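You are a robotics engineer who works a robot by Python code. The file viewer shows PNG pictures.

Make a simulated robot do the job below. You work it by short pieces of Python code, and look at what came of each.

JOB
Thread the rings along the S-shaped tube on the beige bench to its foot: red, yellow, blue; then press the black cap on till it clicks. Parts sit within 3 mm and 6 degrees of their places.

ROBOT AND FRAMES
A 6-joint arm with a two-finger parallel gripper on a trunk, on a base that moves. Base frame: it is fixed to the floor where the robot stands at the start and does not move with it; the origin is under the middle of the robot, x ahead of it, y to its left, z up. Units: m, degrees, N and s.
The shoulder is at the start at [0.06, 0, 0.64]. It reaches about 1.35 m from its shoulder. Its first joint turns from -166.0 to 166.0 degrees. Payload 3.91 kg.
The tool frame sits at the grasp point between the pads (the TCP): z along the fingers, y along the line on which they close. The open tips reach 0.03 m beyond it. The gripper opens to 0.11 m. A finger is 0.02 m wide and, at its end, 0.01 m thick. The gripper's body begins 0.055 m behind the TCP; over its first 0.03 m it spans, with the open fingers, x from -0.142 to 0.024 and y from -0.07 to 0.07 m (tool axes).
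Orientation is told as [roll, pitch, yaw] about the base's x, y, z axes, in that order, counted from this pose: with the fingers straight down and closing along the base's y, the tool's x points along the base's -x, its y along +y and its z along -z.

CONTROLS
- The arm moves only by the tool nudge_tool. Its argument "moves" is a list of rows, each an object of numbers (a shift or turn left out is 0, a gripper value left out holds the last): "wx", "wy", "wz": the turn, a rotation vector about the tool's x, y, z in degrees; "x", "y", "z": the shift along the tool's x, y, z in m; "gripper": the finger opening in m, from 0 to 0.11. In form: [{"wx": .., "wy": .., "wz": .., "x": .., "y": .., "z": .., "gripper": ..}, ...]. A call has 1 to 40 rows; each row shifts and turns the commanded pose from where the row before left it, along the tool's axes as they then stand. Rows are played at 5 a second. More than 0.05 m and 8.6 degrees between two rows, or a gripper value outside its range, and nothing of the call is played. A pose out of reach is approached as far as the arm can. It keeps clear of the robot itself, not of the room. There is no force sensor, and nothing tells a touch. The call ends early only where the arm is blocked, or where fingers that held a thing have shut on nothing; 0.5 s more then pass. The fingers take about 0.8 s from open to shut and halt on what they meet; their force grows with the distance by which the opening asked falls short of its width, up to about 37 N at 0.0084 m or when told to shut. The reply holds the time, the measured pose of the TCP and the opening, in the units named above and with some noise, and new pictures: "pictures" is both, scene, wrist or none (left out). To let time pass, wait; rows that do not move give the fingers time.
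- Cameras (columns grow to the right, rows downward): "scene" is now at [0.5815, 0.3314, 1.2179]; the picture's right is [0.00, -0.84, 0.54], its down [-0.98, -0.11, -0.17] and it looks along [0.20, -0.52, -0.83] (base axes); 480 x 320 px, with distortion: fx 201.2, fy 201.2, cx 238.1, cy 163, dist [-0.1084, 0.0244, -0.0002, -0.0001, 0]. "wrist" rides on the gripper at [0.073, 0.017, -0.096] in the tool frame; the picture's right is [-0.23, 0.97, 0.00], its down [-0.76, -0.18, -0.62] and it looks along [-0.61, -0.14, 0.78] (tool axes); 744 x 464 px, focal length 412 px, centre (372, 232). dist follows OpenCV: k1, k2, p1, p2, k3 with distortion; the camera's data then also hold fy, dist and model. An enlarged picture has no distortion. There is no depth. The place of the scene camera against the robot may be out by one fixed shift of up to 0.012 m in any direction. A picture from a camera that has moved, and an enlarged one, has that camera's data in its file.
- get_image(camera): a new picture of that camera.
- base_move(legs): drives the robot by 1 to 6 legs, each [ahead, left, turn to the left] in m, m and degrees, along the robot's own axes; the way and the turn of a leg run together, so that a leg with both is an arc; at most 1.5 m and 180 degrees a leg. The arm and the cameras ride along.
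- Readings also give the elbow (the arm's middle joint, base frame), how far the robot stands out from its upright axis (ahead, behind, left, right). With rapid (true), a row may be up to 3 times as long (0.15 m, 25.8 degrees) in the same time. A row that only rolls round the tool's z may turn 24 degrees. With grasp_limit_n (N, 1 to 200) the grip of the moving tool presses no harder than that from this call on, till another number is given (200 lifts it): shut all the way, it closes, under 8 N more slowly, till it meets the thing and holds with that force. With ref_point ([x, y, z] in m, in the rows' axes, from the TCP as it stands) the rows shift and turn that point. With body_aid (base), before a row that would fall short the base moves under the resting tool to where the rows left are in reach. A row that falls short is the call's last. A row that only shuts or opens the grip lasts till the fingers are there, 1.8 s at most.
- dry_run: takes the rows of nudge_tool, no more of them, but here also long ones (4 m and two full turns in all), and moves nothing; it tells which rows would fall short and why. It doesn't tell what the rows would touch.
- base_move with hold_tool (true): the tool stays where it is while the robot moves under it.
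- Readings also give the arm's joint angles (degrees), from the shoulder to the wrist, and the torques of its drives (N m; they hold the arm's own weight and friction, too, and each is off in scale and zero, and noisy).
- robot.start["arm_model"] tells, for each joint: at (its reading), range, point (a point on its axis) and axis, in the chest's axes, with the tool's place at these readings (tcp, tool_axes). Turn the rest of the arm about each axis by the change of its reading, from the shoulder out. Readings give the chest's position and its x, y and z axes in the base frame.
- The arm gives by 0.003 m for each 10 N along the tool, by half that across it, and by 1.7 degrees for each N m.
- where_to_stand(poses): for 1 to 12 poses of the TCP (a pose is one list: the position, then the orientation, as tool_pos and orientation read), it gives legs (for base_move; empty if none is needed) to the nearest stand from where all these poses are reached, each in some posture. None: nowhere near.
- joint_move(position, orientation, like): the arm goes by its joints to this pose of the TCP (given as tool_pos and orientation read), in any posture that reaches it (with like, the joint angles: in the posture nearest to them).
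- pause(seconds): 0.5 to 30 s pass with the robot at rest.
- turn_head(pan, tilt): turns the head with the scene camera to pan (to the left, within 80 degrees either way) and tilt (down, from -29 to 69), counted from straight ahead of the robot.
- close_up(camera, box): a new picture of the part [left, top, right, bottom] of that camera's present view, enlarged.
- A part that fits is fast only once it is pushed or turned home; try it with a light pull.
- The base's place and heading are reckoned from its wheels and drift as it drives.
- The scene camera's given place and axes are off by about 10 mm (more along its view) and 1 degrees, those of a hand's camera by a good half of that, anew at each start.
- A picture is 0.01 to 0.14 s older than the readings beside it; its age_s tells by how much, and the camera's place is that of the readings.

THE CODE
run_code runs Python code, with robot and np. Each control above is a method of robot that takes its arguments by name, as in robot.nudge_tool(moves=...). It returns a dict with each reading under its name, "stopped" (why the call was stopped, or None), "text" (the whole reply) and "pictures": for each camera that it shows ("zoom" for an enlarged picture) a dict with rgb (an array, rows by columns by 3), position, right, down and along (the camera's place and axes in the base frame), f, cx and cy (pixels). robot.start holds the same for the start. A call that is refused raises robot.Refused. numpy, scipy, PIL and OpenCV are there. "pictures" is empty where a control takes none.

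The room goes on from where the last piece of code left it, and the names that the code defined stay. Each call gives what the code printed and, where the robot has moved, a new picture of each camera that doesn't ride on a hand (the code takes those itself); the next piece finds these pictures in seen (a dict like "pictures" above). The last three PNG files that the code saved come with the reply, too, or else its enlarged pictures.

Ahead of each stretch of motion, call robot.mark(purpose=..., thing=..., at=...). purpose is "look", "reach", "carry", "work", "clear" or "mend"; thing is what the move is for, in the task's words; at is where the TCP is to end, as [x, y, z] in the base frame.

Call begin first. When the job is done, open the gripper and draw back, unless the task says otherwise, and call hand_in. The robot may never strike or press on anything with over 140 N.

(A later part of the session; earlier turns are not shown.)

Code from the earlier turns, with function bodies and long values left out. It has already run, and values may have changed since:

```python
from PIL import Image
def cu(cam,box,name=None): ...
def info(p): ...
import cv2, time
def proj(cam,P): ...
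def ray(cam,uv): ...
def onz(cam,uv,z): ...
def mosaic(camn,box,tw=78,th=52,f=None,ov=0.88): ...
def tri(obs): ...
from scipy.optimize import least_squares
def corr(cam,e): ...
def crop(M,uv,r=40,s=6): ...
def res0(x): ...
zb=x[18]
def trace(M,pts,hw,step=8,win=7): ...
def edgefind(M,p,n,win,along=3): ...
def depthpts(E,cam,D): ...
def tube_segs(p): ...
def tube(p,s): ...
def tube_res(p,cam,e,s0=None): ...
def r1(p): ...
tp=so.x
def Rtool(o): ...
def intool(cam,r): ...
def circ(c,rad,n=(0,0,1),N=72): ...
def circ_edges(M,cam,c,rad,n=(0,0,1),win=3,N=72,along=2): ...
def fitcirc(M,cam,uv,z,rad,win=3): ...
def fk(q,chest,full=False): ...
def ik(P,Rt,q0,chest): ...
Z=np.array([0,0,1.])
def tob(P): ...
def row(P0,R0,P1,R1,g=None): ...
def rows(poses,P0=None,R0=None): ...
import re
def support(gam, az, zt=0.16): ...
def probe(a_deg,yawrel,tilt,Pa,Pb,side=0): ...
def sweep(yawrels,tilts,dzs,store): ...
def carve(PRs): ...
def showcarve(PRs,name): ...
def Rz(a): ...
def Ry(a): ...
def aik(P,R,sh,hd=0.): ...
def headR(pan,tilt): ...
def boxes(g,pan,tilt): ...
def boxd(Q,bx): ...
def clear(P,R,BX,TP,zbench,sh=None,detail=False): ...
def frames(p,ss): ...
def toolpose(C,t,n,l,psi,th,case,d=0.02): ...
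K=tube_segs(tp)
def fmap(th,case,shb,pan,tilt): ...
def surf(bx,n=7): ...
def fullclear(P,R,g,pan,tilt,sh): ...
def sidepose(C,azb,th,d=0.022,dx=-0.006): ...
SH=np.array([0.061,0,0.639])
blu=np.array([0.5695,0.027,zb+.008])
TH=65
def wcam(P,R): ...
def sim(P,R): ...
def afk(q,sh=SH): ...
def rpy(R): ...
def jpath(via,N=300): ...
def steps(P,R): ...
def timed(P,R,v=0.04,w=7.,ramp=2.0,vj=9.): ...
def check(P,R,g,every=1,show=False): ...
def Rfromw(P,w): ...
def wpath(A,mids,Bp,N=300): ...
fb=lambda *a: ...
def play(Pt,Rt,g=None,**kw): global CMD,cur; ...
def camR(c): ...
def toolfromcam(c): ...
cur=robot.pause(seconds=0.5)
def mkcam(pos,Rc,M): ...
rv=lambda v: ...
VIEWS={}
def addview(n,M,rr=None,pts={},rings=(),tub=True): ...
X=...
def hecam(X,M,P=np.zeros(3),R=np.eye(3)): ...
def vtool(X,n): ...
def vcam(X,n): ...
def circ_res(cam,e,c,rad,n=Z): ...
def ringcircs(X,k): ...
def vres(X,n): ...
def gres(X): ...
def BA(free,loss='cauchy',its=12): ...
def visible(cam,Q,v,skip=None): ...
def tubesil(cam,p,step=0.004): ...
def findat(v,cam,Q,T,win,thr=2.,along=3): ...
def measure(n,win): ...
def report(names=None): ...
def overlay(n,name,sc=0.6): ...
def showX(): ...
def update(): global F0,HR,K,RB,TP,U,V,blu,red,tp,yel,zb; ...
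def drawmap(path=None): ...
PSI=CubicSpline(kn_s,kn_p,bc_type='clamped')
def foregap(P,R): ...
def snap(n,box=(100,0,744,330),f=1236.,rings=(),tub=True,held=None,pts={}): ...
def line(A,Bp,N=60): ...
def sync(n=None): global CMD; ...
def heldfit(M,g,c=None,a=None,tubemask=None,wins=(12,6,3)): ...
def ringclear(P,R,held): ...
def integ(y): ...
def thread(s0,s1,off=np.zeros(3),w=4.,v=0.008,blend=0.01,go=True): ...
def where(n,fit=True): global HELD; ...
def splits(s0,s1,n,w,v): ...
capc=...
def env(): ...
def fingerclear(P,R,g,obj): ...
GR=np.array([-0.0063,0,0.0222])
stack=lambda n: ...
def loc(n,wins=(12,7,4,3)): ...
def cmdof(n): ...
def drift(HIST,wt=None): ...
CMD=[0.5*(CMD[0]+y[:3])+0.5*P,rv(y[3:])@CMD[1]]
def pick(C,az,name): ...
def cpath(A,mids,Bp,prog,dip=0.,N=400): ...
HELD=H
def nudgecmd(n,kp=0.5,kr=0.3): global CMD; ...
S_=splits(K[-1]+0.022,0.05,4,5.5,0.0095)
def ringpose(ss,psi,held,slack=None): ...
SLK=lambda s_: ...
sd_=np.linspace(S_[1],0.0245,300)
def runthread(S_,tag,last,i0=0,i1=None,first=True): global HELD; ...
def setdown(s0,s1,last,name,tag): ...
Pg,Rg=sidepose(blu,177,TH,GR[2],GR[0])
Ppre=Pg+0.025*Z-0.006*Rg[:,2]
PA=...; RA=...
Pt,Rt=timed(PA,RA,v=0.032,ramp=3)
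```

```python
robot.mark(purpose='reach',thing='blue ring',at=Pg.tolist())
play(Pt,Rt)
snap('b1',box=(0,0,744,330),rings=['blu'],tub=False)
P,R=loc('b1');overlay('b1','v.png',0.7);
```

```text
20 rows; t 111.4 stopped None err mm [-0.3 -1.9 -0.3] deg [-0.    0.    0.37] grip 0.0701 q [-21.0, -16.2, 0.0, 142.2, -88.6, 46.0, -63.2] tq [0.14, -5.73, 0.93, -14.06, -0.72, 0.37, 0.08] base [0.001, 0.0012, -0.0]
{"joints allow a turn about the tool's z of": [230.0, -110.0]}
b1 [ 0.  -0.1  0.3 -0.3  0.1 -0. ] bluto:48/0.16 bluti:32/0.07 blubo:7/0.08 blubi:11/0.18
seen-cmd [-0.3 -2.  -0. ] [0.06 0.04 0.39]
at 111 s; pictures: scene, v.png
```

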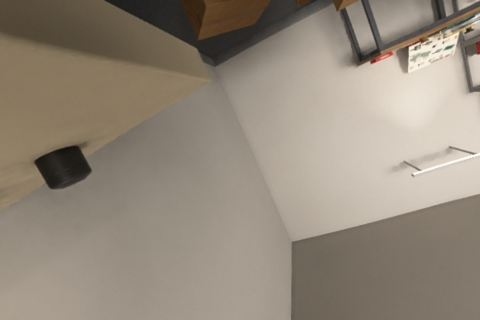

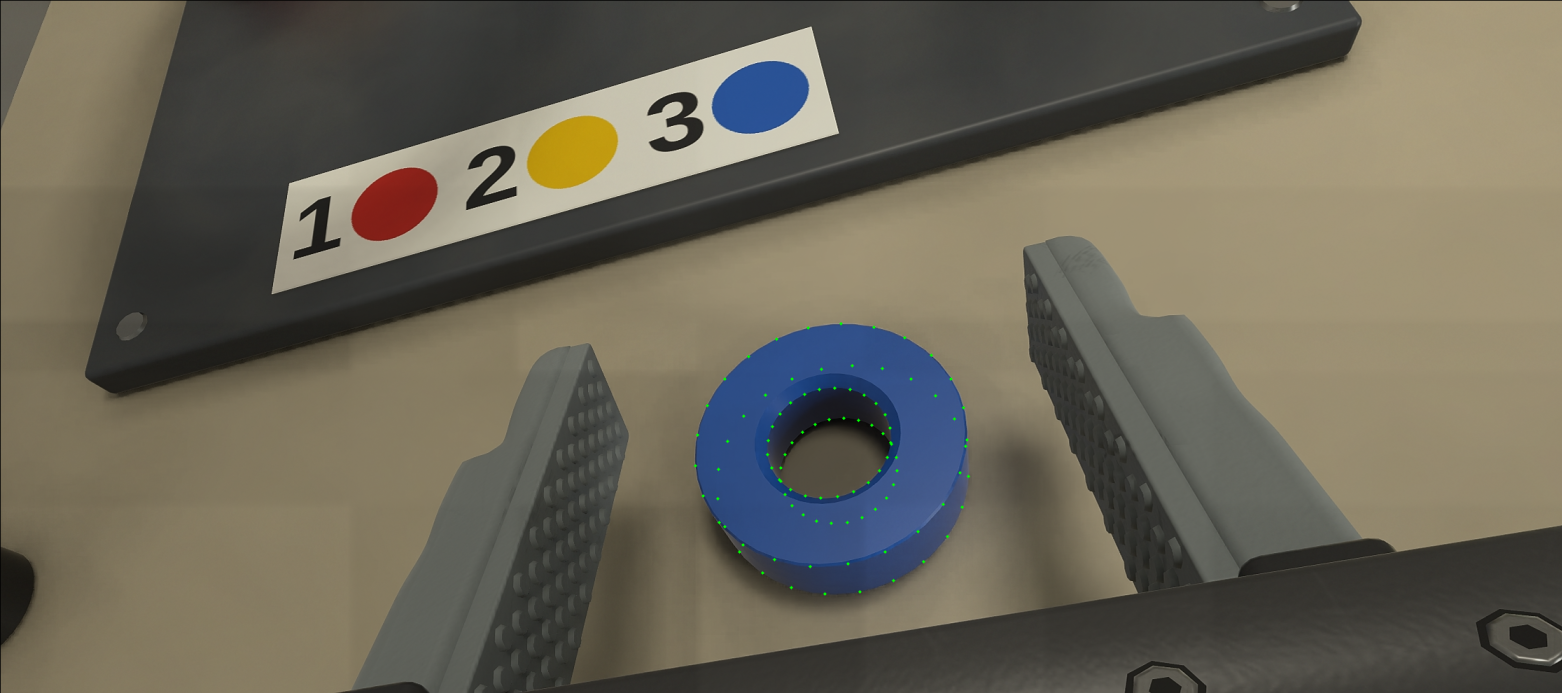

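```python
CAPS=cu('scene',[20,138,110,198],'cap.png')
nudgecmd('b1',0.9,0.4)
HELD=pick(blu,177,'blue ring')
Ptip,Rtip=[a[0] for a in ringpose([K[-1]+0.022],[PSI(K[-1]+0.022)],HELD)]
PA,RA=wpath(CMD,[(CMD[0]+0.04*Z,CMD[1]),(fb(-0.252,-0.152,0.15),None),(fb(-0.215,-0.18,0.25),None),(fb(-0.165,-0.23,0.275),None)],(Ptip,Rtip))
Pt,Rt=timed(PA,RA,v=0.035,w=8.3,ramp=3,vj=10);check(Pt,Rt,0.052,2,True);print(len(Pt),ringclear(Pt,Rt,HELD).round(3))
if len(Pt)<=40: print(robot.dry_run(moves=rows(list(zip(Pt,Rt)),*CMD))['text'])
```

```text
7 rows; t 113.6 stopped None err mm [ 0.1  0.2 -0.8] deg [-0.   -0.    0.37] grip 0.0508 q [-20.6, -13.7, 0.0, 143.7, -92.8, 45.8, -57.5] tq [-0.71, -7.7, 1.13, -12.23, -0.8, 0.59, 0.01] base [0.001, 0.0012, -0.0]
{"joints allow a turn about the tool's z of": [230.0, -110.0]}
held [-6.36 -0.02 21.56] theta 64.8 side -0.1 n 97 res 0.09
0 [-0.26  -0.147  0.019] [-21. -14. 143. -92.  46. -59.] [(0.0218, 'head-bench'), (0.0291, 'body-bench')]
2 [-0.26  -0.147  0.064] [-21. -17. 140. -85.  46. -65.] [(0.0381, 'head-bench'), (0.0619, 'neck-bench')]
4 [-0.257 -0.149  0.111] [-20. -19. 135. -74.  47. -62.] [(0.0739, 'f2'), (0.0831, 'head-bench')]
6 [-0.253 -0.151  0.144] [-19. -19. 130. -64.  50. -58.] [(0.0699, 'f2'), (0.1111, 'f1')]
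8 [-0.248 -0.154  0.171] [-17. -19. 126. -55.  52. -52.] [(0.0733, 'f2'), (0.1073, 'f1')]
10 [-0.243 -0.157  0.193] [-15. -19. 121. -46.  55. -46.] [(0.0853, 'f2'), (0.1063, 'f1')]
12 [-0.236 -0.162  0.212] [-12. -18. 117. -38.  58. -39.] [(0.0768, 'f2'), (0.1063, 'f1')]
14 [-0.229 -0.168  0.228] [ -9. -17. 113. -29.  61. -32.] [(0.0648, 'f2'), (0.1057, 'f1')]
16 [-0.221 -0.175  0.242] [ -6. -16. 110. -21.  64. -24.] [(0.0555, 'f2'), (0.1031, 'f1')]
18 [-0.212 -0.183  0.254] [ -2. -15. 107. -13.  67. -17.] [(0.0494, 'f2'), (0.0992, 'f1')]
20 [-0.202 -0.193  0.264] [  2. -14. 104.  -5.  70.  -9.] [(0.0456, 'f2'), (0.0942, 'f1')]
22 [-0.192 -0.202  0.271] [  7. -12. 102.   2.  72.  -1.] [(0.0414, 'f2'), (0.0875, 'f1')]
24 [-0.183 -0.212  0.275] [ 11. -11. 101.  10.  75.   8.] [(0.0383, 'f2'), (0.0805, 'f1')]
26 [-0.174 -0.221  0.277] [ 15. -10. 100.  18.  78.  17.] [(0.0362, 'f2'), (0.0735, 'f1')]
28 [-0.166 -0.229  0.275] [19. -8. 99. 26. 81. 26.] [(0.0343, 'f2'), (0.066, 'f1')]
30 [-0.158 -0.236  0.271] [ 23.  -7. 100.  34.  84.  35.] [(0.0313, 'f2'), (0.0574, 'f1')]
32 [-0.152 -0.242  0.264] [ 26.  -5. 101.  41.  87.  44.] [(0.0283, 'f2'), (0.0479, 'f1')]
34 [-0.146 -0.248  0.255] [ 28.  -4. 102.  49.  90.  54.] [(0.0264, 'f2'), (0.0382, 'f1')]
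36 [-0.141 -0.253  0.246] [ 31.  -2. 104.  56.  93.  63.] [(0.0252, 'f2'), (0.0294, 'f1')]
38 [-0.137 -0.256  0.24 ] [ 32.  -1. 106.  62.  95.  70.] [(0.0244, 'f2'), (0.0248, 'f1')]
q [-21. -19.  99. -92.  46. -65.] [ 32.  -1. 143.  62.  95.  71.] clear [((0.0218, 0), 'head-bench'), ((0.0244, 38), 'f2'), ((0.0248, 38), 'f1'), ((0.0291, 0), 'body-bench'), ((0.0292, 0), 'palm-bench'), ((0.0429, 0), 'neck-bench')]
40 [0.145 0.132 0.112 0.096 0.087 0.083 0.079 0.077 0.078 0.081 0.085 0.085 0.081 0.077 0.073 0.069 0.066 0.063 0.059 0.055 0.051 0.048 0.045 0.042 0.04  0.038
 0.036 0.034 0.032 0.03  0.029 0.028 0.026 0.025 0.025 0.024 0.024 0.023 0.023 0.023]
every row is in reach
at 114 s; pictures: scene, cap.png, v.png
```

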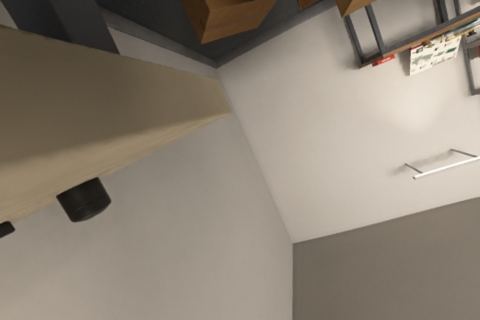

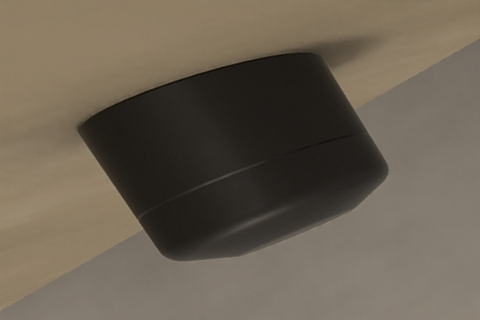

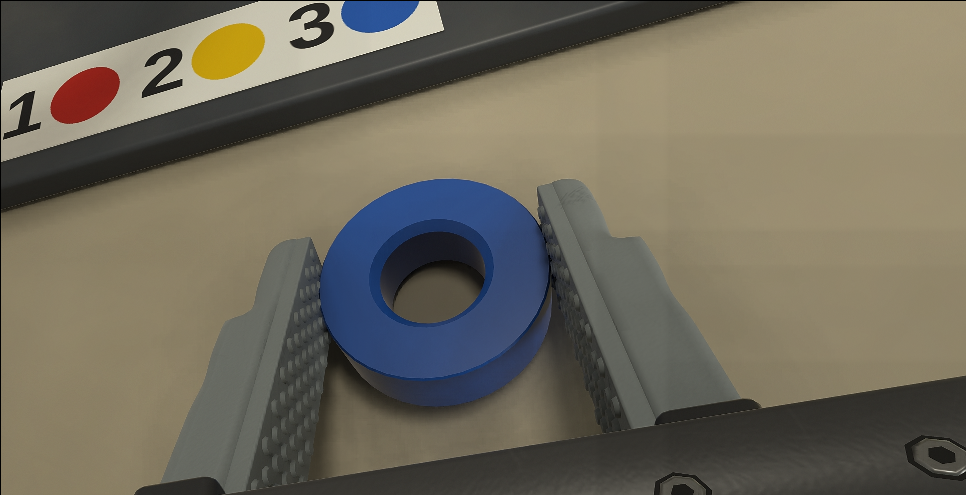

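```python
robot.mark(purpose='carry',thing='blue ring',at=Ptip.tolist())
play(Pt,Rt)
snap('b3',box=(0,0,744,330),held=HELD);H=where('b3');overlay('b3','v.png',0.6);
```

```text
40 rows; t 122.8 stopped None err mm [-1.8  1.3 -1.1] deg [ 0.11 -0.17  0.01] grip 0.0508 q [32.0, -1.7, 0.0, 106.5, 62.3, 95.3, 70.5] tq [-0.77, -22.16, 0.8, -15.95, 1.03, 0.26, 0.02] base [0.001, 0.0012, -0.0]
{"joints allow a turn about the tool's z of": [100.0, -240.0]}
b3 [ 0.9 -0.3  0.5 -1.2 -0.7  0.1] tube:192/0.16
held [-6.36 -0.03 21.72] theta 64.7 side -0.1 n 96 res 0.1
s 0.7632 ring-tube mm [-0.9  1.1 21.4] tilt 0.3 seen-cmd [-0.9  0.9 -0.6]
at 123 s; pictures: scene, v.png
```

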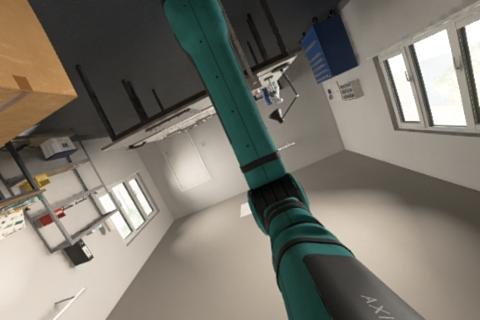

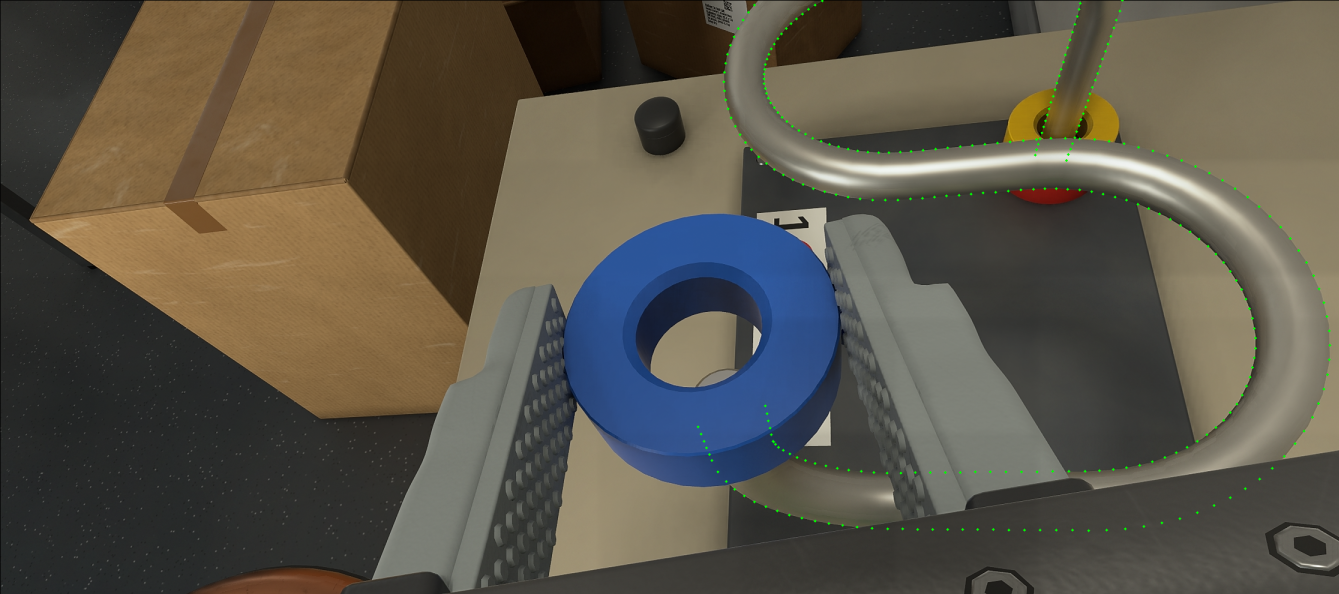

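```python
HELD=H;nudgecmd('b3',0.8,0.2)
S_=splits(K[-1]+0.022,0.062,4,5.5,0.0095);print(S_)
robot.mark(purpose='carry',thing='blue ring along the tube',at=ringpose([0.040],[PSI(0.04)],HELD)[0][0].tolist())
runthread(S_,'bt','b3',0,4,False)
```

```text
cost 129.85155266127535
[0.7852 0.5961 0.4095 0.2367 0.062 ]
start shift [-0.7  0.9 -0.6] rows 36
36 rows; t 130.6 stopped None err mm [-0.8  0.5  0.2] deg [-0.02 -0.12 -0.08] grip 0.0508 q [27.9, 3.4, 0.0, 105.0, 50.0, 69.7, -33.1] tq [-0.03, -28.31, 0.49, -15.55, 0.97, 0.02, -0.17] base [0.001, 0.0012, -0.0]
{"joints allow a turn about the tool's z of": [200.0, -140.0]}
bt0 [ 0.8  0.5  0.1 -1.4 -0.2 -0.6] tube:99/0.17
held [-6.28 -0.03 21.71] theta 64.8 side -0.1 n 56 res 0.15
s 0.5962 ring-tube mm [0.1 0.9 0.4] tilt 0.2 seen-cmd [-0.   0.9  0.4]
start shift [-0.1  0.4  0.1] rows 36
36 rows; t 138.1 stopped None err mm [ 0.5  1.5 -0.2] deg [ 0.32 -0.08 -0.4 ] grip 0.0508 q [4.5, 14.9, 0.0, 84.2, 3.3, 100.5, -154.3] tq [-0.46, -40.09, 1.29, -15.59, 0.13, 0.6, 0.02] base [0.001, 0.0012, -0.0]
{"joints allow a turn about the tool's z of": [320.0, -10.0]}
bt1 [ 0.3 -1.7  0.1 -2.4 -0.4  1.3] tube:104/0.19
held [-6.2  -0.02 21.65] theta 64.9 side -0.1 n 57 res 0.17
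s 0.4104 ring-tube mm [ 0.2  0.4 -0. ] tilt 5.6 seen-cmd [ 0.8 -0.2 -0. ]
start shift [ 0.4 -0.1 -0. ] rows 36
36 rows; t 146.4 stopped None err mm [ 1.  -0.8 -1.4] deg [0.06 0.03 0.04] grip 0.0508 q [-15.1, 1.2, 0.0, 103.7, -30.9, 58.3, 23.4] tq [0.33, -28.41, 0.22, -16.08, -0.73, -0.48, -0.05] base [0.001, 0.0012, -0.0]
{"joints allow a turn about the tool's z of": [150.0, -190.0]}
bt2 [-0.6  0.1  1.2 -3.1 -0.7 -1.7] tube:116/0.27
held [-6.08 -0.02 21.75] theta 64.7 side -0.1 n 56 res 0.14
s 0.2362 ring-tube mm [-0.2 -0.7 -0.4] tilt 0.5 seen-cmd [ 0.3 -0.6 -0.2]
start shift [ 0.1 -0.3 -0.2] rows 36
36 rows; t 153.9 stopped None err mm [1.2 0.1 0.5] deg [-0.38 -0.02 -0.28] grip 0.0508 q [-15.0, 30.5, 0.0, 79.9, -54.3, 106.4, -56.8] tq [-0.32, -54.1, 0.89, -15.01, -1.14, 0.64, 0.16] base [0.001, 0.0012, -0.0]
{"joints allow a turn about the tool's z of": [210.0, -90.0]}
bt3 [-0.3 -0.4 -0.2  0.2 -0.7  0.5] tube:41/0.43
held [-6.04 -0.01 21.72] theta 64.7 side -0.2 n 55 res 0.14
s 0.0626 ring-tube mm [ 0.8 -0.4 -0.2] tilt 0.4 seen-cmd [ 0.8 -0.4  0.3]
at 154 s; pictures: scene, v.png
```

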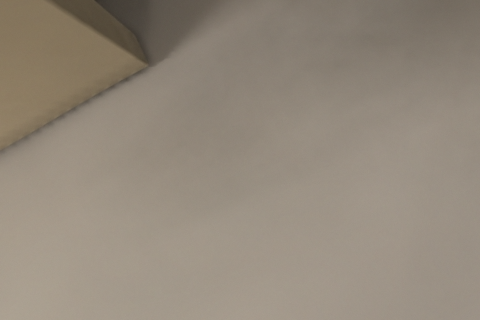

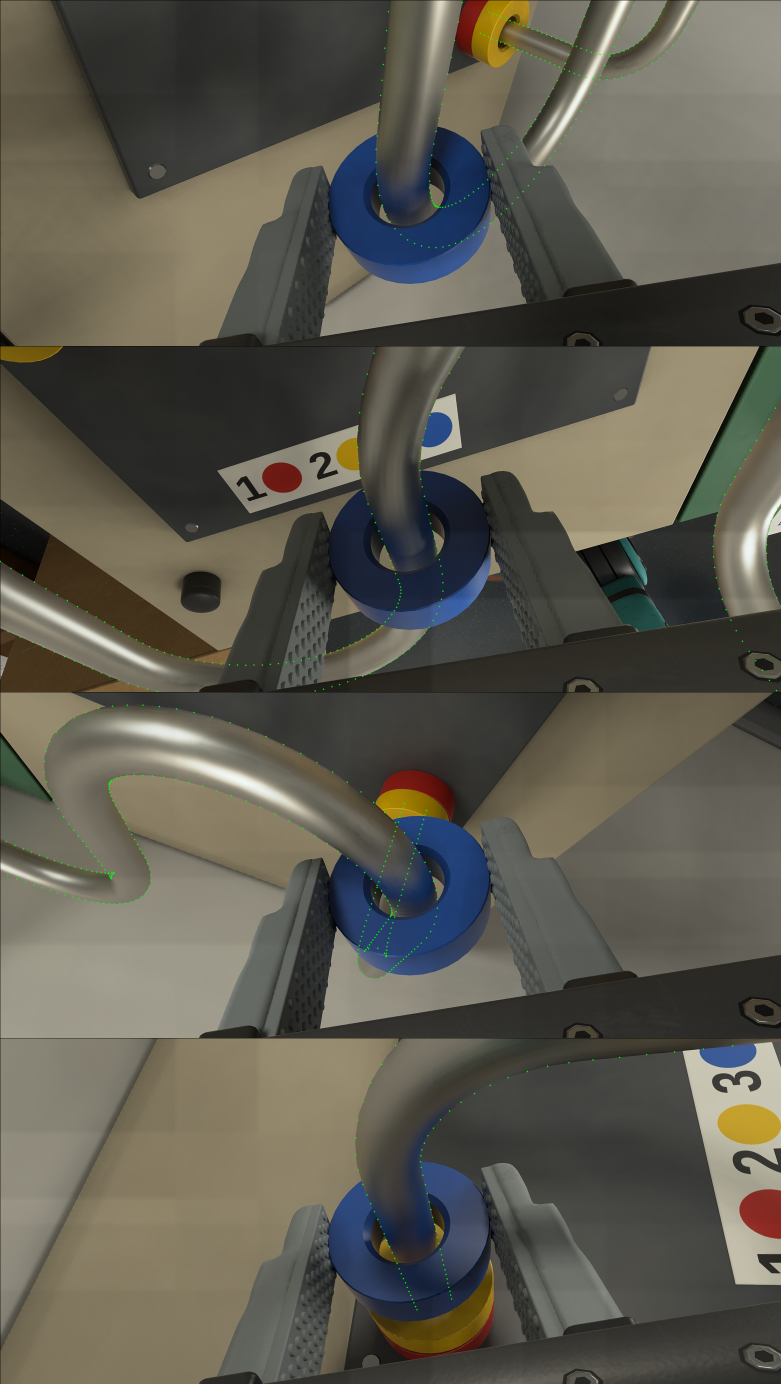

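```python
setdown(0.0623,0.0399,'bt3','blue ring onto the yellow ring','b9')
v=VIEWS['y2'];v['pts']={};cy2=vcam(X,'y2')
for k in('B','lab4'): print(k,proj(cy2,np.r_[X['p'+k],tp[2]]))
im=np.clip(v['M']['rgb']*1.8,0,255).astype(np.uint8)
for z,rad in((0,0.015),(0.016,0.015),(0.024,0.015)):
    for p_ in proj(cy2,circ(np.r_[capc[:2],zb+z],rad)): cv2.circle(im,tuple(np.round(p_).astype(int)),2,(255,0,0),-1)
Image.fromarray(im[:1300,:1500]).save('cap.png')
```

```text
start shift [ 0.8 -0.3 -0. ] rows 6
8 rows; t 156.0 stopped None err mm [-1.9  0.6 -2.2] deg [-0.   -0.27 -0.03] grip 0.0699 q [-15.0, 31.0, 0.0, 81.4, -53.5, 105.1, -55.0] tq [-0.46, -55.02, 0.66, -14.65, -1.07, 0.66, 0.09] base [0.001, 0.0012, -0.0]
{"joints allow a turn about the tool's z of": [210.0, -100.0]}
b9 [ 1.3 -0.7  0.1  0.1  0.   0.2] tube:25/0.16
held [-6.   -0.   22.31] theta 64.5 side -0.4 n 52 res 0.1
s 0.0377 ring-tube mm [-0.7 -0.6 -0.1] tilt 0.2 seen-cmd [-0.6 -0.1 -2.1]
B [[889.7536 248.6127]]
lab4 [[1338.9629  167.9847]]
at 156 s; pictures: scene, v.png, cap.png
```

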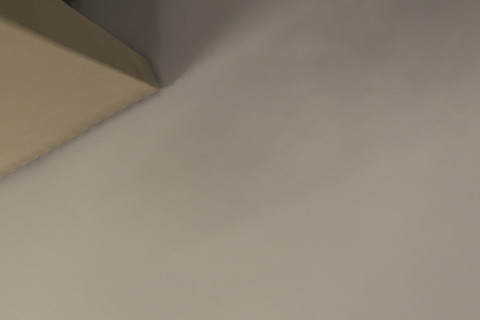

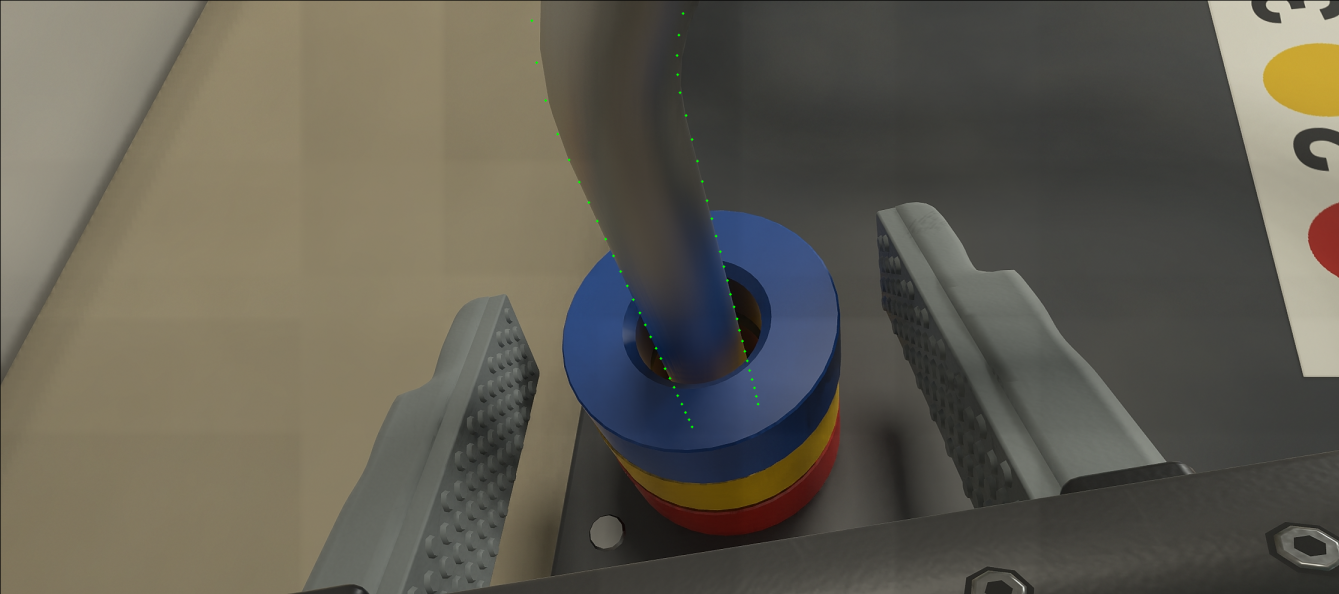

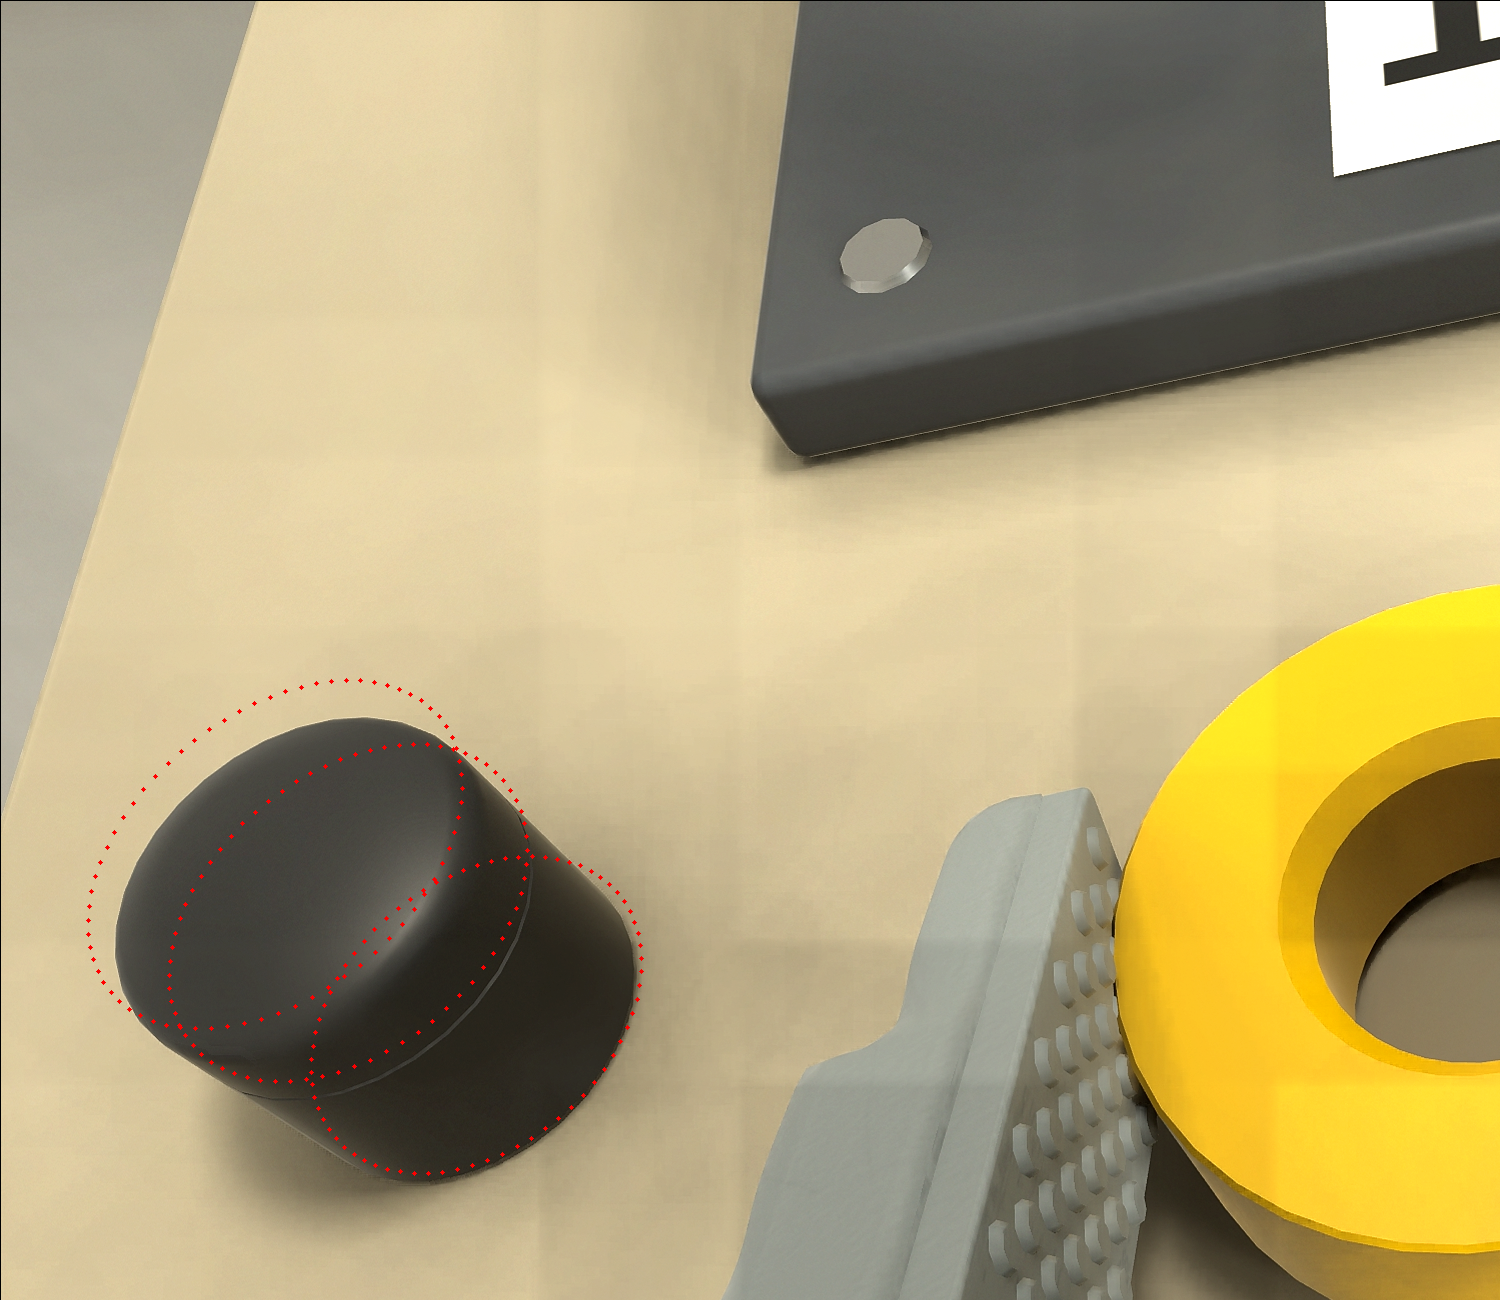

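```python
vres0=vres
def vres(X,n):
    r=vres0(X,n)
    if 'P' in VIEWS[n]: r[-6:-3]*=0.5;r[-3:]*=0.75
    return r
VIEWS['b9']['pts']={'A':(607/.6,532/.6),'lab3':(1304/.6,376.5/.6)};VIEWS['y9']['pts']={'A':(585/.6,507.5/.6)};VIEWS['y2']['pts']={'B':(884,252),'lab4':(1334,177)}
X['vy2'][:]=0
BA(['vb9','vy9','vy2'],loss='lin')
for n in('b9','y9'):
    for w_ in(10,5,3): measure(n,w_);BA(['v'+n])
t0=time.time();SD=BA(list(X));update();showX();print(time.time()-t0)
print(np.array([X['v'+n]*1000 for n in VIEWS if 'P' in VIEWS[n]]).std(0))
where('b9')
# cap model: a cylinder with a rounded top edge; y = x,y,z of the bottom centre, radius, height of the fillet centre, fillet radius
def capsil(cam,c,a,dims,N=48):
    rc,hf,rf=dims;out=[];o=cam['position']
    Q=circ(c,rc,a,N);e=(Q-c)/rc;fc=(e*(o-Q)).sum(1)/np.linalg.norm(o-c);T=np.cross(a,e);out.append((Q,T,fc>0.08))
    Cf=c+a*hf+e*(rc-rf);d=Cf-o;de=(d*e).sum(1);da=d@a;al=np.arctan2(de,-da)+np.arcsin(np.clip(rf/np.hypot(de,da),0,1));out.append((Cf+rf*(np.cos(al)[:,None]*e+np.sin(al)[:,None]*a),T,(al>0.08)&(al<1.05)))
    return [np.concatenate(z) for z in zip(*out)]
def capfit(obs,c,a,dims,free,wins=(10,5,3,3)):
    y=np.r_[c,0,0,dims];e1=np.cross(a,[0,1,0]);e1/=np.linalg.norm(e1);e2=np.cross(a,e1)
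    def un(y): aa=a+y[3]*e1+y[4]*e2;return y[:3],aa/np.linalg.norm(aa),y[5:]
    for win in wins:
        E=[]
        for cam,v,mask in obs:
            Q,T,m=capsil(cam,*un(y));m=m&mask(cam,Q,v);e,ok=findat(v,cam,Q[m],T[m],win);i=np.where(m)[0][ok];t=proj(cam,Q[i]+1e-4*T[i])-proj(cam,Q[i]);t/=np.linalg.norm(t,axis=1,keepdims=True);E.append((cam,i,e[ok],np.stack([-t[:,1],t[:,0]],1)))
        def f(z):
            yy=y.copy();yy[free]=z;return np.concatenate([((proj(cam,capsil(cam,*un(yy))[0][i])-e)*n_).sum(1) for cam,i,e,n_ in E])
        so=least_squares(f,y[free],x_scale=0.001,loss='cauchy',f_scale=max(1,win/3),diff_step=None);y[free]=so.x
    print('capfit n',len(so.fun),'res',np.median(abs(so.fun)).round(2));return un(y)
capb,_,CD=capfit([(vcam(X,n),VIEWS[n],visible) for n in('s0','w0','w1','w4','y3','b3','y1','y2')],np.r_[capc[:2],zb],Z,[0.015,0.02,0.003],[0,1,2,5,6,7]);print(capb,CD,zb)
RC=Rtool([0,0,np.degrees(tp[5])-180+90]);CZ=0.032
Pg=capb+CZ*Z;Ppre=Pg+0.03*Z
PA,RA=wpath(CMD,[(CMD[0]-0.04*CMD[1][:,2]+0.004*Z,CMD[1]),(fb(-0.06,0.088,0.10),None),(fb(-0.16,0.085,0.112),None)],(Ppre,RC))
Pt,Rt=timed(PA,RA,v=0.03,ramp=3);gs=np.interp(np.arange(len(Pt)),[3,8],[0.07,0.052]);check(Pt,Rt,gs,1,True);print(fullclear(Pg,RC,0.052,-80,15,SH)[1][:4])
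print(fingerclear(Pt,Rt,0.07,stack(3)).round(3)[:6])
print(robot.dry_run(moves=rows(list(zip(np.r_[Pt,[Pg]],np.r_[Rt,[RC]])),*CMD))['text'])
```

```text
he [-0.0016 -0.0051 -0.0027 -0.002  -0.0051  0.006 ] [0.2 0.1 0.4 0.5 0.5 0.5]
tube [0.8495 0.0312 0.8102 0.1347 0.04   2.641  0.0498 0.0598 3.1369 0.0403 0.0599 3.1359 0.0497 0.0401 0.0275 0.016 ] [0.3 0.3 0.4 0.3 0.1 1.3 0.1 0.1 1.1 0.2 0.1 1.2 0.1 0.1 0.3 0. ]
zb [0.8008] [0.3]
ring [0.0259 0.0119 0.0151 0.0016] [0.  0.  0.1 0. ]
red [ 0.9494 -0.0001] [0.4 0.4]
yel [0.6281 0.1252] [0.3 0.3]
blu [0.5656 0.0179] [0.3 0.3]
fin [0.0097 0.0556 0.0296] [0.1 0.2 0.5]
ob [0.0006 0.0003 0.0002] [0.5 0.5 1.3]
zp [0.0005 0.0003] [0.2 0.2]
10.87998652458191
[0.5824 0.4733 0.6832 1.0248 0.7009 0.8628]
b9 [ 1.3 -0.5  2.3  0.1  0.2 -1.7] tube:32/0.23
held [-5.85  0.01 22.27] theta 64.5 side -0.4 n 52 res 0.11
s 0.0402 ring-tube mm [-0.7 -0.6 -0.1] tilt 0.2 seen-cmd [-0.6  0.1  0.1]
capfit n 323 res 0.17
[0.6829 0.1953 0.8006] [0.0148 0.0196 0.0034] 0.8007549635602361
0 [-0.004  0.02   0.057] [-15.  32.  80. -54. 106. -55.] [(0.0265, 'f1'), (0.0275, 'f2')]
1 [-0.006  0.032  0.064] [-16.  33.  79. -54. 107. -56.] [(0.0256, 'f1'), (0.0285, 'f2')]
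2 [-0.012  0.052  0.076] [-17.  33.  76. -53. 109. -57.] [(0.0331, 'f1'), (0.0332, 'f2')]
3 [-0.028  0.071  0.087] [-19.  32.  76. -52. 108. -57.] [(0.0436, 'f2'), (0.0519, 'f1')]
4 [-0.051  0.085  0.097] [-20.  31.  77. -50. 107. -56.] [(0.0532, 'f1'), (0.0568, 'f2')]
5 [-0.076  0.092  0.105] [-22.  28.  78. -47. 105. -56.] [(0.0559, 'f1'), (0.0717, 'f2')]
6 [-0.103  0.093  0.112] [-23.  25.  81. -43. 103. -55.] [(0.0613, 'f1'), (0.0735, 'f2')]
7 [-0.129  0.091  0.116] [-23.  22.  83. -37.  99. -54.] [(0.0687, 'f1'), (0.0724, 'f2')]
8 [-0.151  0.087  0.114] [-23.  19.  86. -32.  96. -53.] [(0.074, 'f2'), (0.0788, 'f1')]
9 [-0.168  0.083  0.109] [-23.  17.  89. -27.  92. -52.] [(0.0797, 'f2'), (0.0915, 'f1')]
10 [-0.182  0.079  0.1  ] [-22.  15.  91. -22.  88. -50.] [(0.0854, 'f2'), (0.0957, 'palm')]
11 [-0.194  0.075  0.09 ] [-21.  13.  94. -17.  84. -49.] [(0.0838, 'palm'), (0.0857, 'cam')]
12 [-0.204  0.072  0.079] [-20.  11.  97. -12.  79. -48.] [(0.0722, 'palm'), (0.0733, 'body')]
13 [-0.213  0.069  0.068] [-19.  10.  99.  -7.  75. -46.] [(0.0566, 'body'), (0.0631, 'palm')]
14 [-0.22   0.066  0.059] [-18.   9. 102.  -3.  72. -45.] [(0.045, 'body'), (0.0569, 'palm')]
15 [-0.224  0.064  0.054] [-18.   8. 103.  -1.  70. -44.] [(0.0399, 'body'), (0.0528, 'palm')]
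16 [-0.225  0.064  0.052] [-17.   8. 103.  -0.  69. -44.] [(0.0384, 'body'), (0.0514, 'palm')]
q [-23.   8.  76. -54.  69. -57.] [-15.  33. 103.  -0. 109. -44.] clear [((0.0256, 1), 'f1'), ((0.0275, 0), 'f2'), ((0.0344, 0), 'head-bench'), ((0.0354, 0), 'neck-bench'), ((0.0384, 16), 'body'), ((0.0457, 0), 'fore')]
[(0.0383, 'body'), (0.0494, 'palm-cap'), (0.0574, 'palm'), (0.0685, 'brk')]
[0.008 0.008 0.021 0.038 0.055 0.072]
every row is in reach
at 156 s; pictures: scene
```

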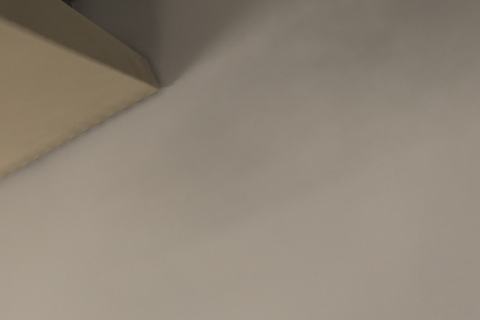

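```python
robot.mark(purpose='reach',thing='black cap',at=Pg.tolist())
play(Pt,Rt,gs)
snap('c1',box=(0,0,744,330),tub=False)
def handmask(cam,Q,v): 
    o=cam['position'];D=Q-o;L=np.linalg.norm(D,axis=1);d=D/L[:,None];ts=np.arange(0.02,0.2,0.001);S_=o+d[:,None]*ts[None,:,None];BX=boxes(v['g'],-80,15);ok=np.ones(len(Q),bool)
    for k in('f1','f2'): ok&=~(boxd(S_,BX[k])<0.0012).any(1)
    return ok
def capinhand(n,c,a=-Z,free=[0,1,2,3,4],wins=(14,7,4,3),name='v.png'):
    v=VIEWS[n];cam=hecam(X,v['M']);c,a,_=capfit([(cam,v,handmask)],c,a,CD,free,wins);print('cap in hand',(c*1000).round(2),np.degrees(a[:2]).round(2))
    im=np.clip(v['M']['rgb']*1.5,0,255).astype(np.uint8);Q,T,m=capsil(cam,c,a,CD)
    for p_ in proj(cam,Q[m]): cv2.circle(im,tuple(np.round(p_).astype(int)),2,(255,0,0),-1)
    if v['tub']:
        cw=vcam(X,n);Q=tubesil(cw,X['tube'])[0];Q=Q[(Q-cw['position'])@cw['along']>0.02]
        for p_ in proj(cw,Q): cv2.circle(im,tuple(np.round(np.clip(p_,-99,9999)).astype(int)),2,(0,255,0),-1)
    if name: Image.fromarray(cv2.resize(im,None,fx=1600/im.shape[1],fy=1600/im.shape[1],interpolation=cv2.INTER_AREA)).save(name)
    return c,a
P,R=vtool(X,'c1');CH=capinhand('c1',R.T@(capb-P),R.T@Z,[0,1,2]);Ps=capb-R@CH[0];print('seen-cmd',(Ps-CMD[0])*1000)
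```

```text
17 rows; t 159.9 stopped None err mm [-1.4 -0.4 -1.7] deg [-0.22  0.01 -0.12] grip 0.0522 q [-17.5, 7.2, 0.0, 103.7, -0.2, 69.0, -43.7] tq [-0.79, -31.94, 0.71, -15.71, -0.04, -0.33, 0.04] base [0.001, 0.0012, -0.0]
{"joints allow a turn about the tool's z of": [210.0, -120.0]}
numpy/_core/fromnumeric.py:3860: RuntimeWarning: Mean of empty slice.
  return _methods._mean(a, axis=axis, dtype=dtype,
numpy/_core/_methods.py:144: RuntimeWarning: invalid value encountered in scalar divide
  ret = ret.dtype.type(ret / rcount)
capfit n 0 res nan
cap in hand [-1.22 -0.91 60.3 ] [ 0.18 -0.07]
seen-cmd [-1.3529 -0.432  -1.6932]
at 160 s; pictures: scene, v.png
```

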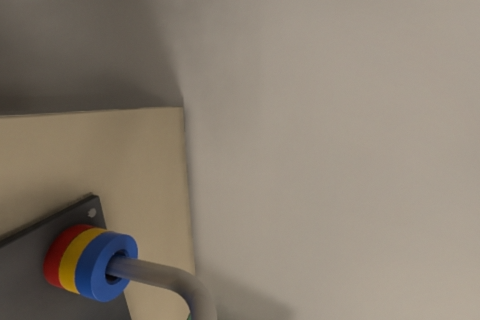

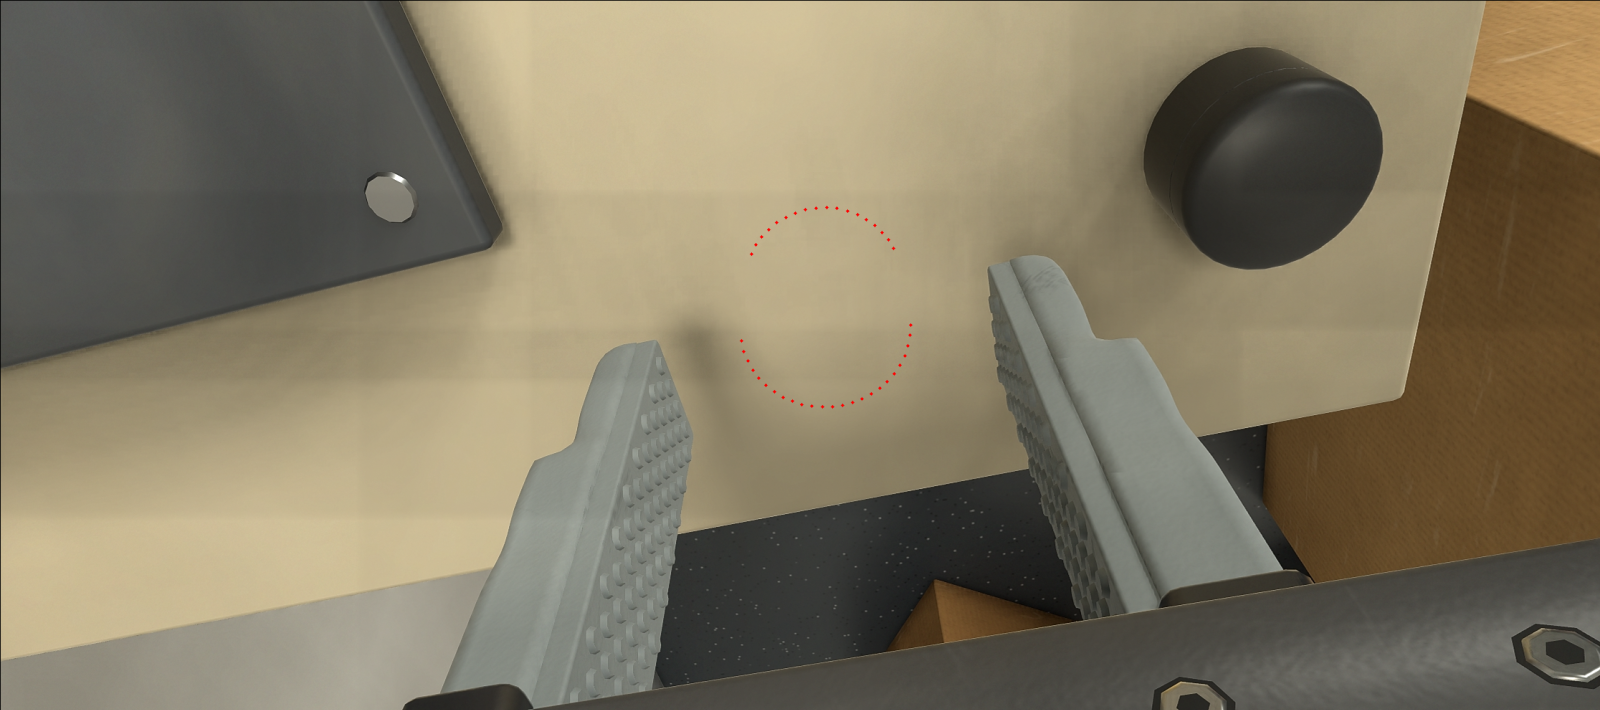

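```python
k_=VIEWS['c1']['M']['rgb'].shape[1]/1600;cw=vcam(X,'c1')
print('screw B predicted',proj(cw,np.r_[X['pB'],tp[2]+0.0005])/k_,'seen (390,197)');print('bench corner',tob(onz(cw,np.array([1404,399])*k_,zb)))
for n in('yt1','b3','bt1'):
    c_,_,_=capfit([(vcam(X,n),VIEWS[n],visible)],capb,Z,CD,[0,1]);print(n,(c_-capb)*1000)
VIEWS['c1']['pts']={'B':(390*k_,197.5*k_)};BA(['vc1']);cw=vcam(X,'c1');P,R=vtool(X,'c1');print('seen-cmd',(P-CMD[0])*1000)
g0=onz(cw,np.array([1262,158])*k_,zb+0.012)[0];g0[2]=zb
CH=capinhand('c1',R.T@(g0-P),R.T@Z);capn=P+R@CH[0];print(capn,tob(capn),tob(capb),'axis',R@CH[1])
cu('scene',[20,200,170,300],'cap.png');
```

```text
screw B predicted [[383.6333 199.1762]] seen (390,197)
bench corner [[-0.3378  0.118  -0.0094]]
capfit n 46 res 0.11
yt1 [-0.0668 -0.2356  0.    ]
capfit n 46 res 0.06
b3 [0.1408 0.0867 0.    ]
capfit n 46 res 0.12
bt1 [-0.0761 -0.1919  0.    ]
seen-cmd [-0.5936 -0.969  -1.2221]
capfit n 44 res 0.14
cap in hand [ 7.69 74.15 61.5 ] [-0.04  0.26]
[0.6136 0.2231 0.7998] [[-0.2991  0.0551 -0.0104]] [[-0.2249  0.064  -0.0096]] axis [-0.0034  0.0064  1.    ]
at 160 s; pictures: v.png, cap.png
```

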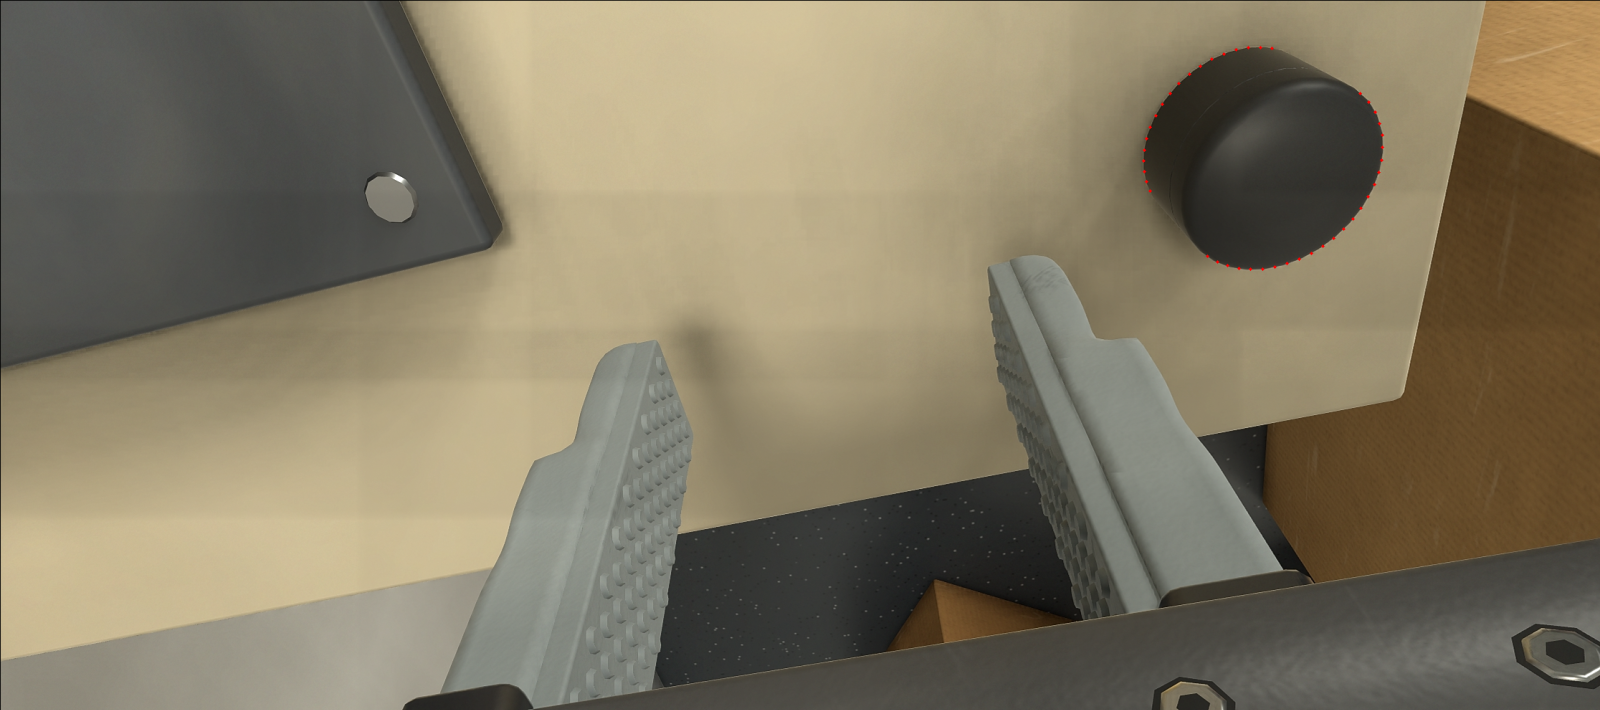

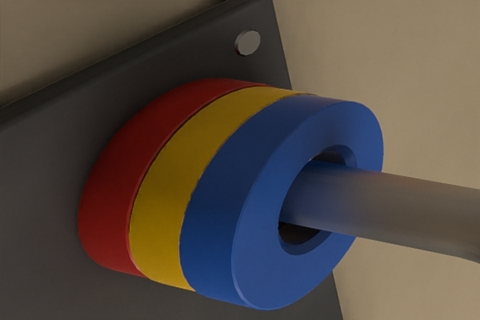

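```python
capb,_,_=capfit([(vcam(X,'c1'),VIEWS['c1'],visible)],np.r_[capn[:2],capb[2]],Z,CD,[0,1]);print(capb)
nudgecmd('c1',1.0,0.3)
Pg=capb+CZ*Z;Ppre=Pg+0.028*Z
PA,RA=cpath(CMD,[0.5*(CMD[0]+Ppre)+0.014*Z],(Ppre,RC),[0.5])
Pt,Rt=timed(PA,RA,v=0.02,ramp=2);check(Pt,Rt,0.052)
capts=np.concatenate([circ(capb+Z*z,r_,N=24) for z,r_ in((0.01,.015),(0.022,.015),(0.025,.008),(0.026,0.001))]);print(fingerclear(PA,RA,0.052,capts).min())
robot.mark(purpose='reach',thing='black cap',at=Pg.tolist())
play(Pt,Rt)
snap('c2',box=(0,0,744,330),tub=False);P,R=vtool(X,'c2');CH=capinhand('c2',R.T@(capb-P),R.T@Z,[0,1,2]);Ps=capb-R@CH[0];print('seen-cmd',(Ps-CMD[0])*1000)
```

```text
capfit n 44 res 0.73
[0.6137 0.2227 0.8006]
q [-22.   3. 104.  -0.  68. -44.] [-18.   7. 110.   0.  70. -39.] clear [((0.0396, 0), 'body'), ((0.0522, 0), 'palm'), ((0.0722, 0), 'cam'), ((0.0774, 6), 'palm-cap'), ((0.078, 0), 'brk'), ((0.085, 0), 'f2')]
0.012435685950271986
7 rows; t 161.8 stopped None err mm [0.4 0.7 0.3] deg [-0.22  0.01 -0.12] grip 0.0522 q [-22.1, 2.2, 0.0, 109.7, -0.2, 67.9, -39.1] tq [-0.73, -27.18, 1.04, -15.06, 0.0, -0.06, -0.1] base [0.001, 0.0012, -0.0]
{"joints allow a turn about the tool's z of": [210.0, -130.0]}
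capfit n 42 res 0.1
cap in hand [ 0.73  1.29 60.5 ] [ 0.18 -0.07]
seen-cmd [1.508  0.2138 0.5026]
at 162 s; pictures: scene, v.png
```

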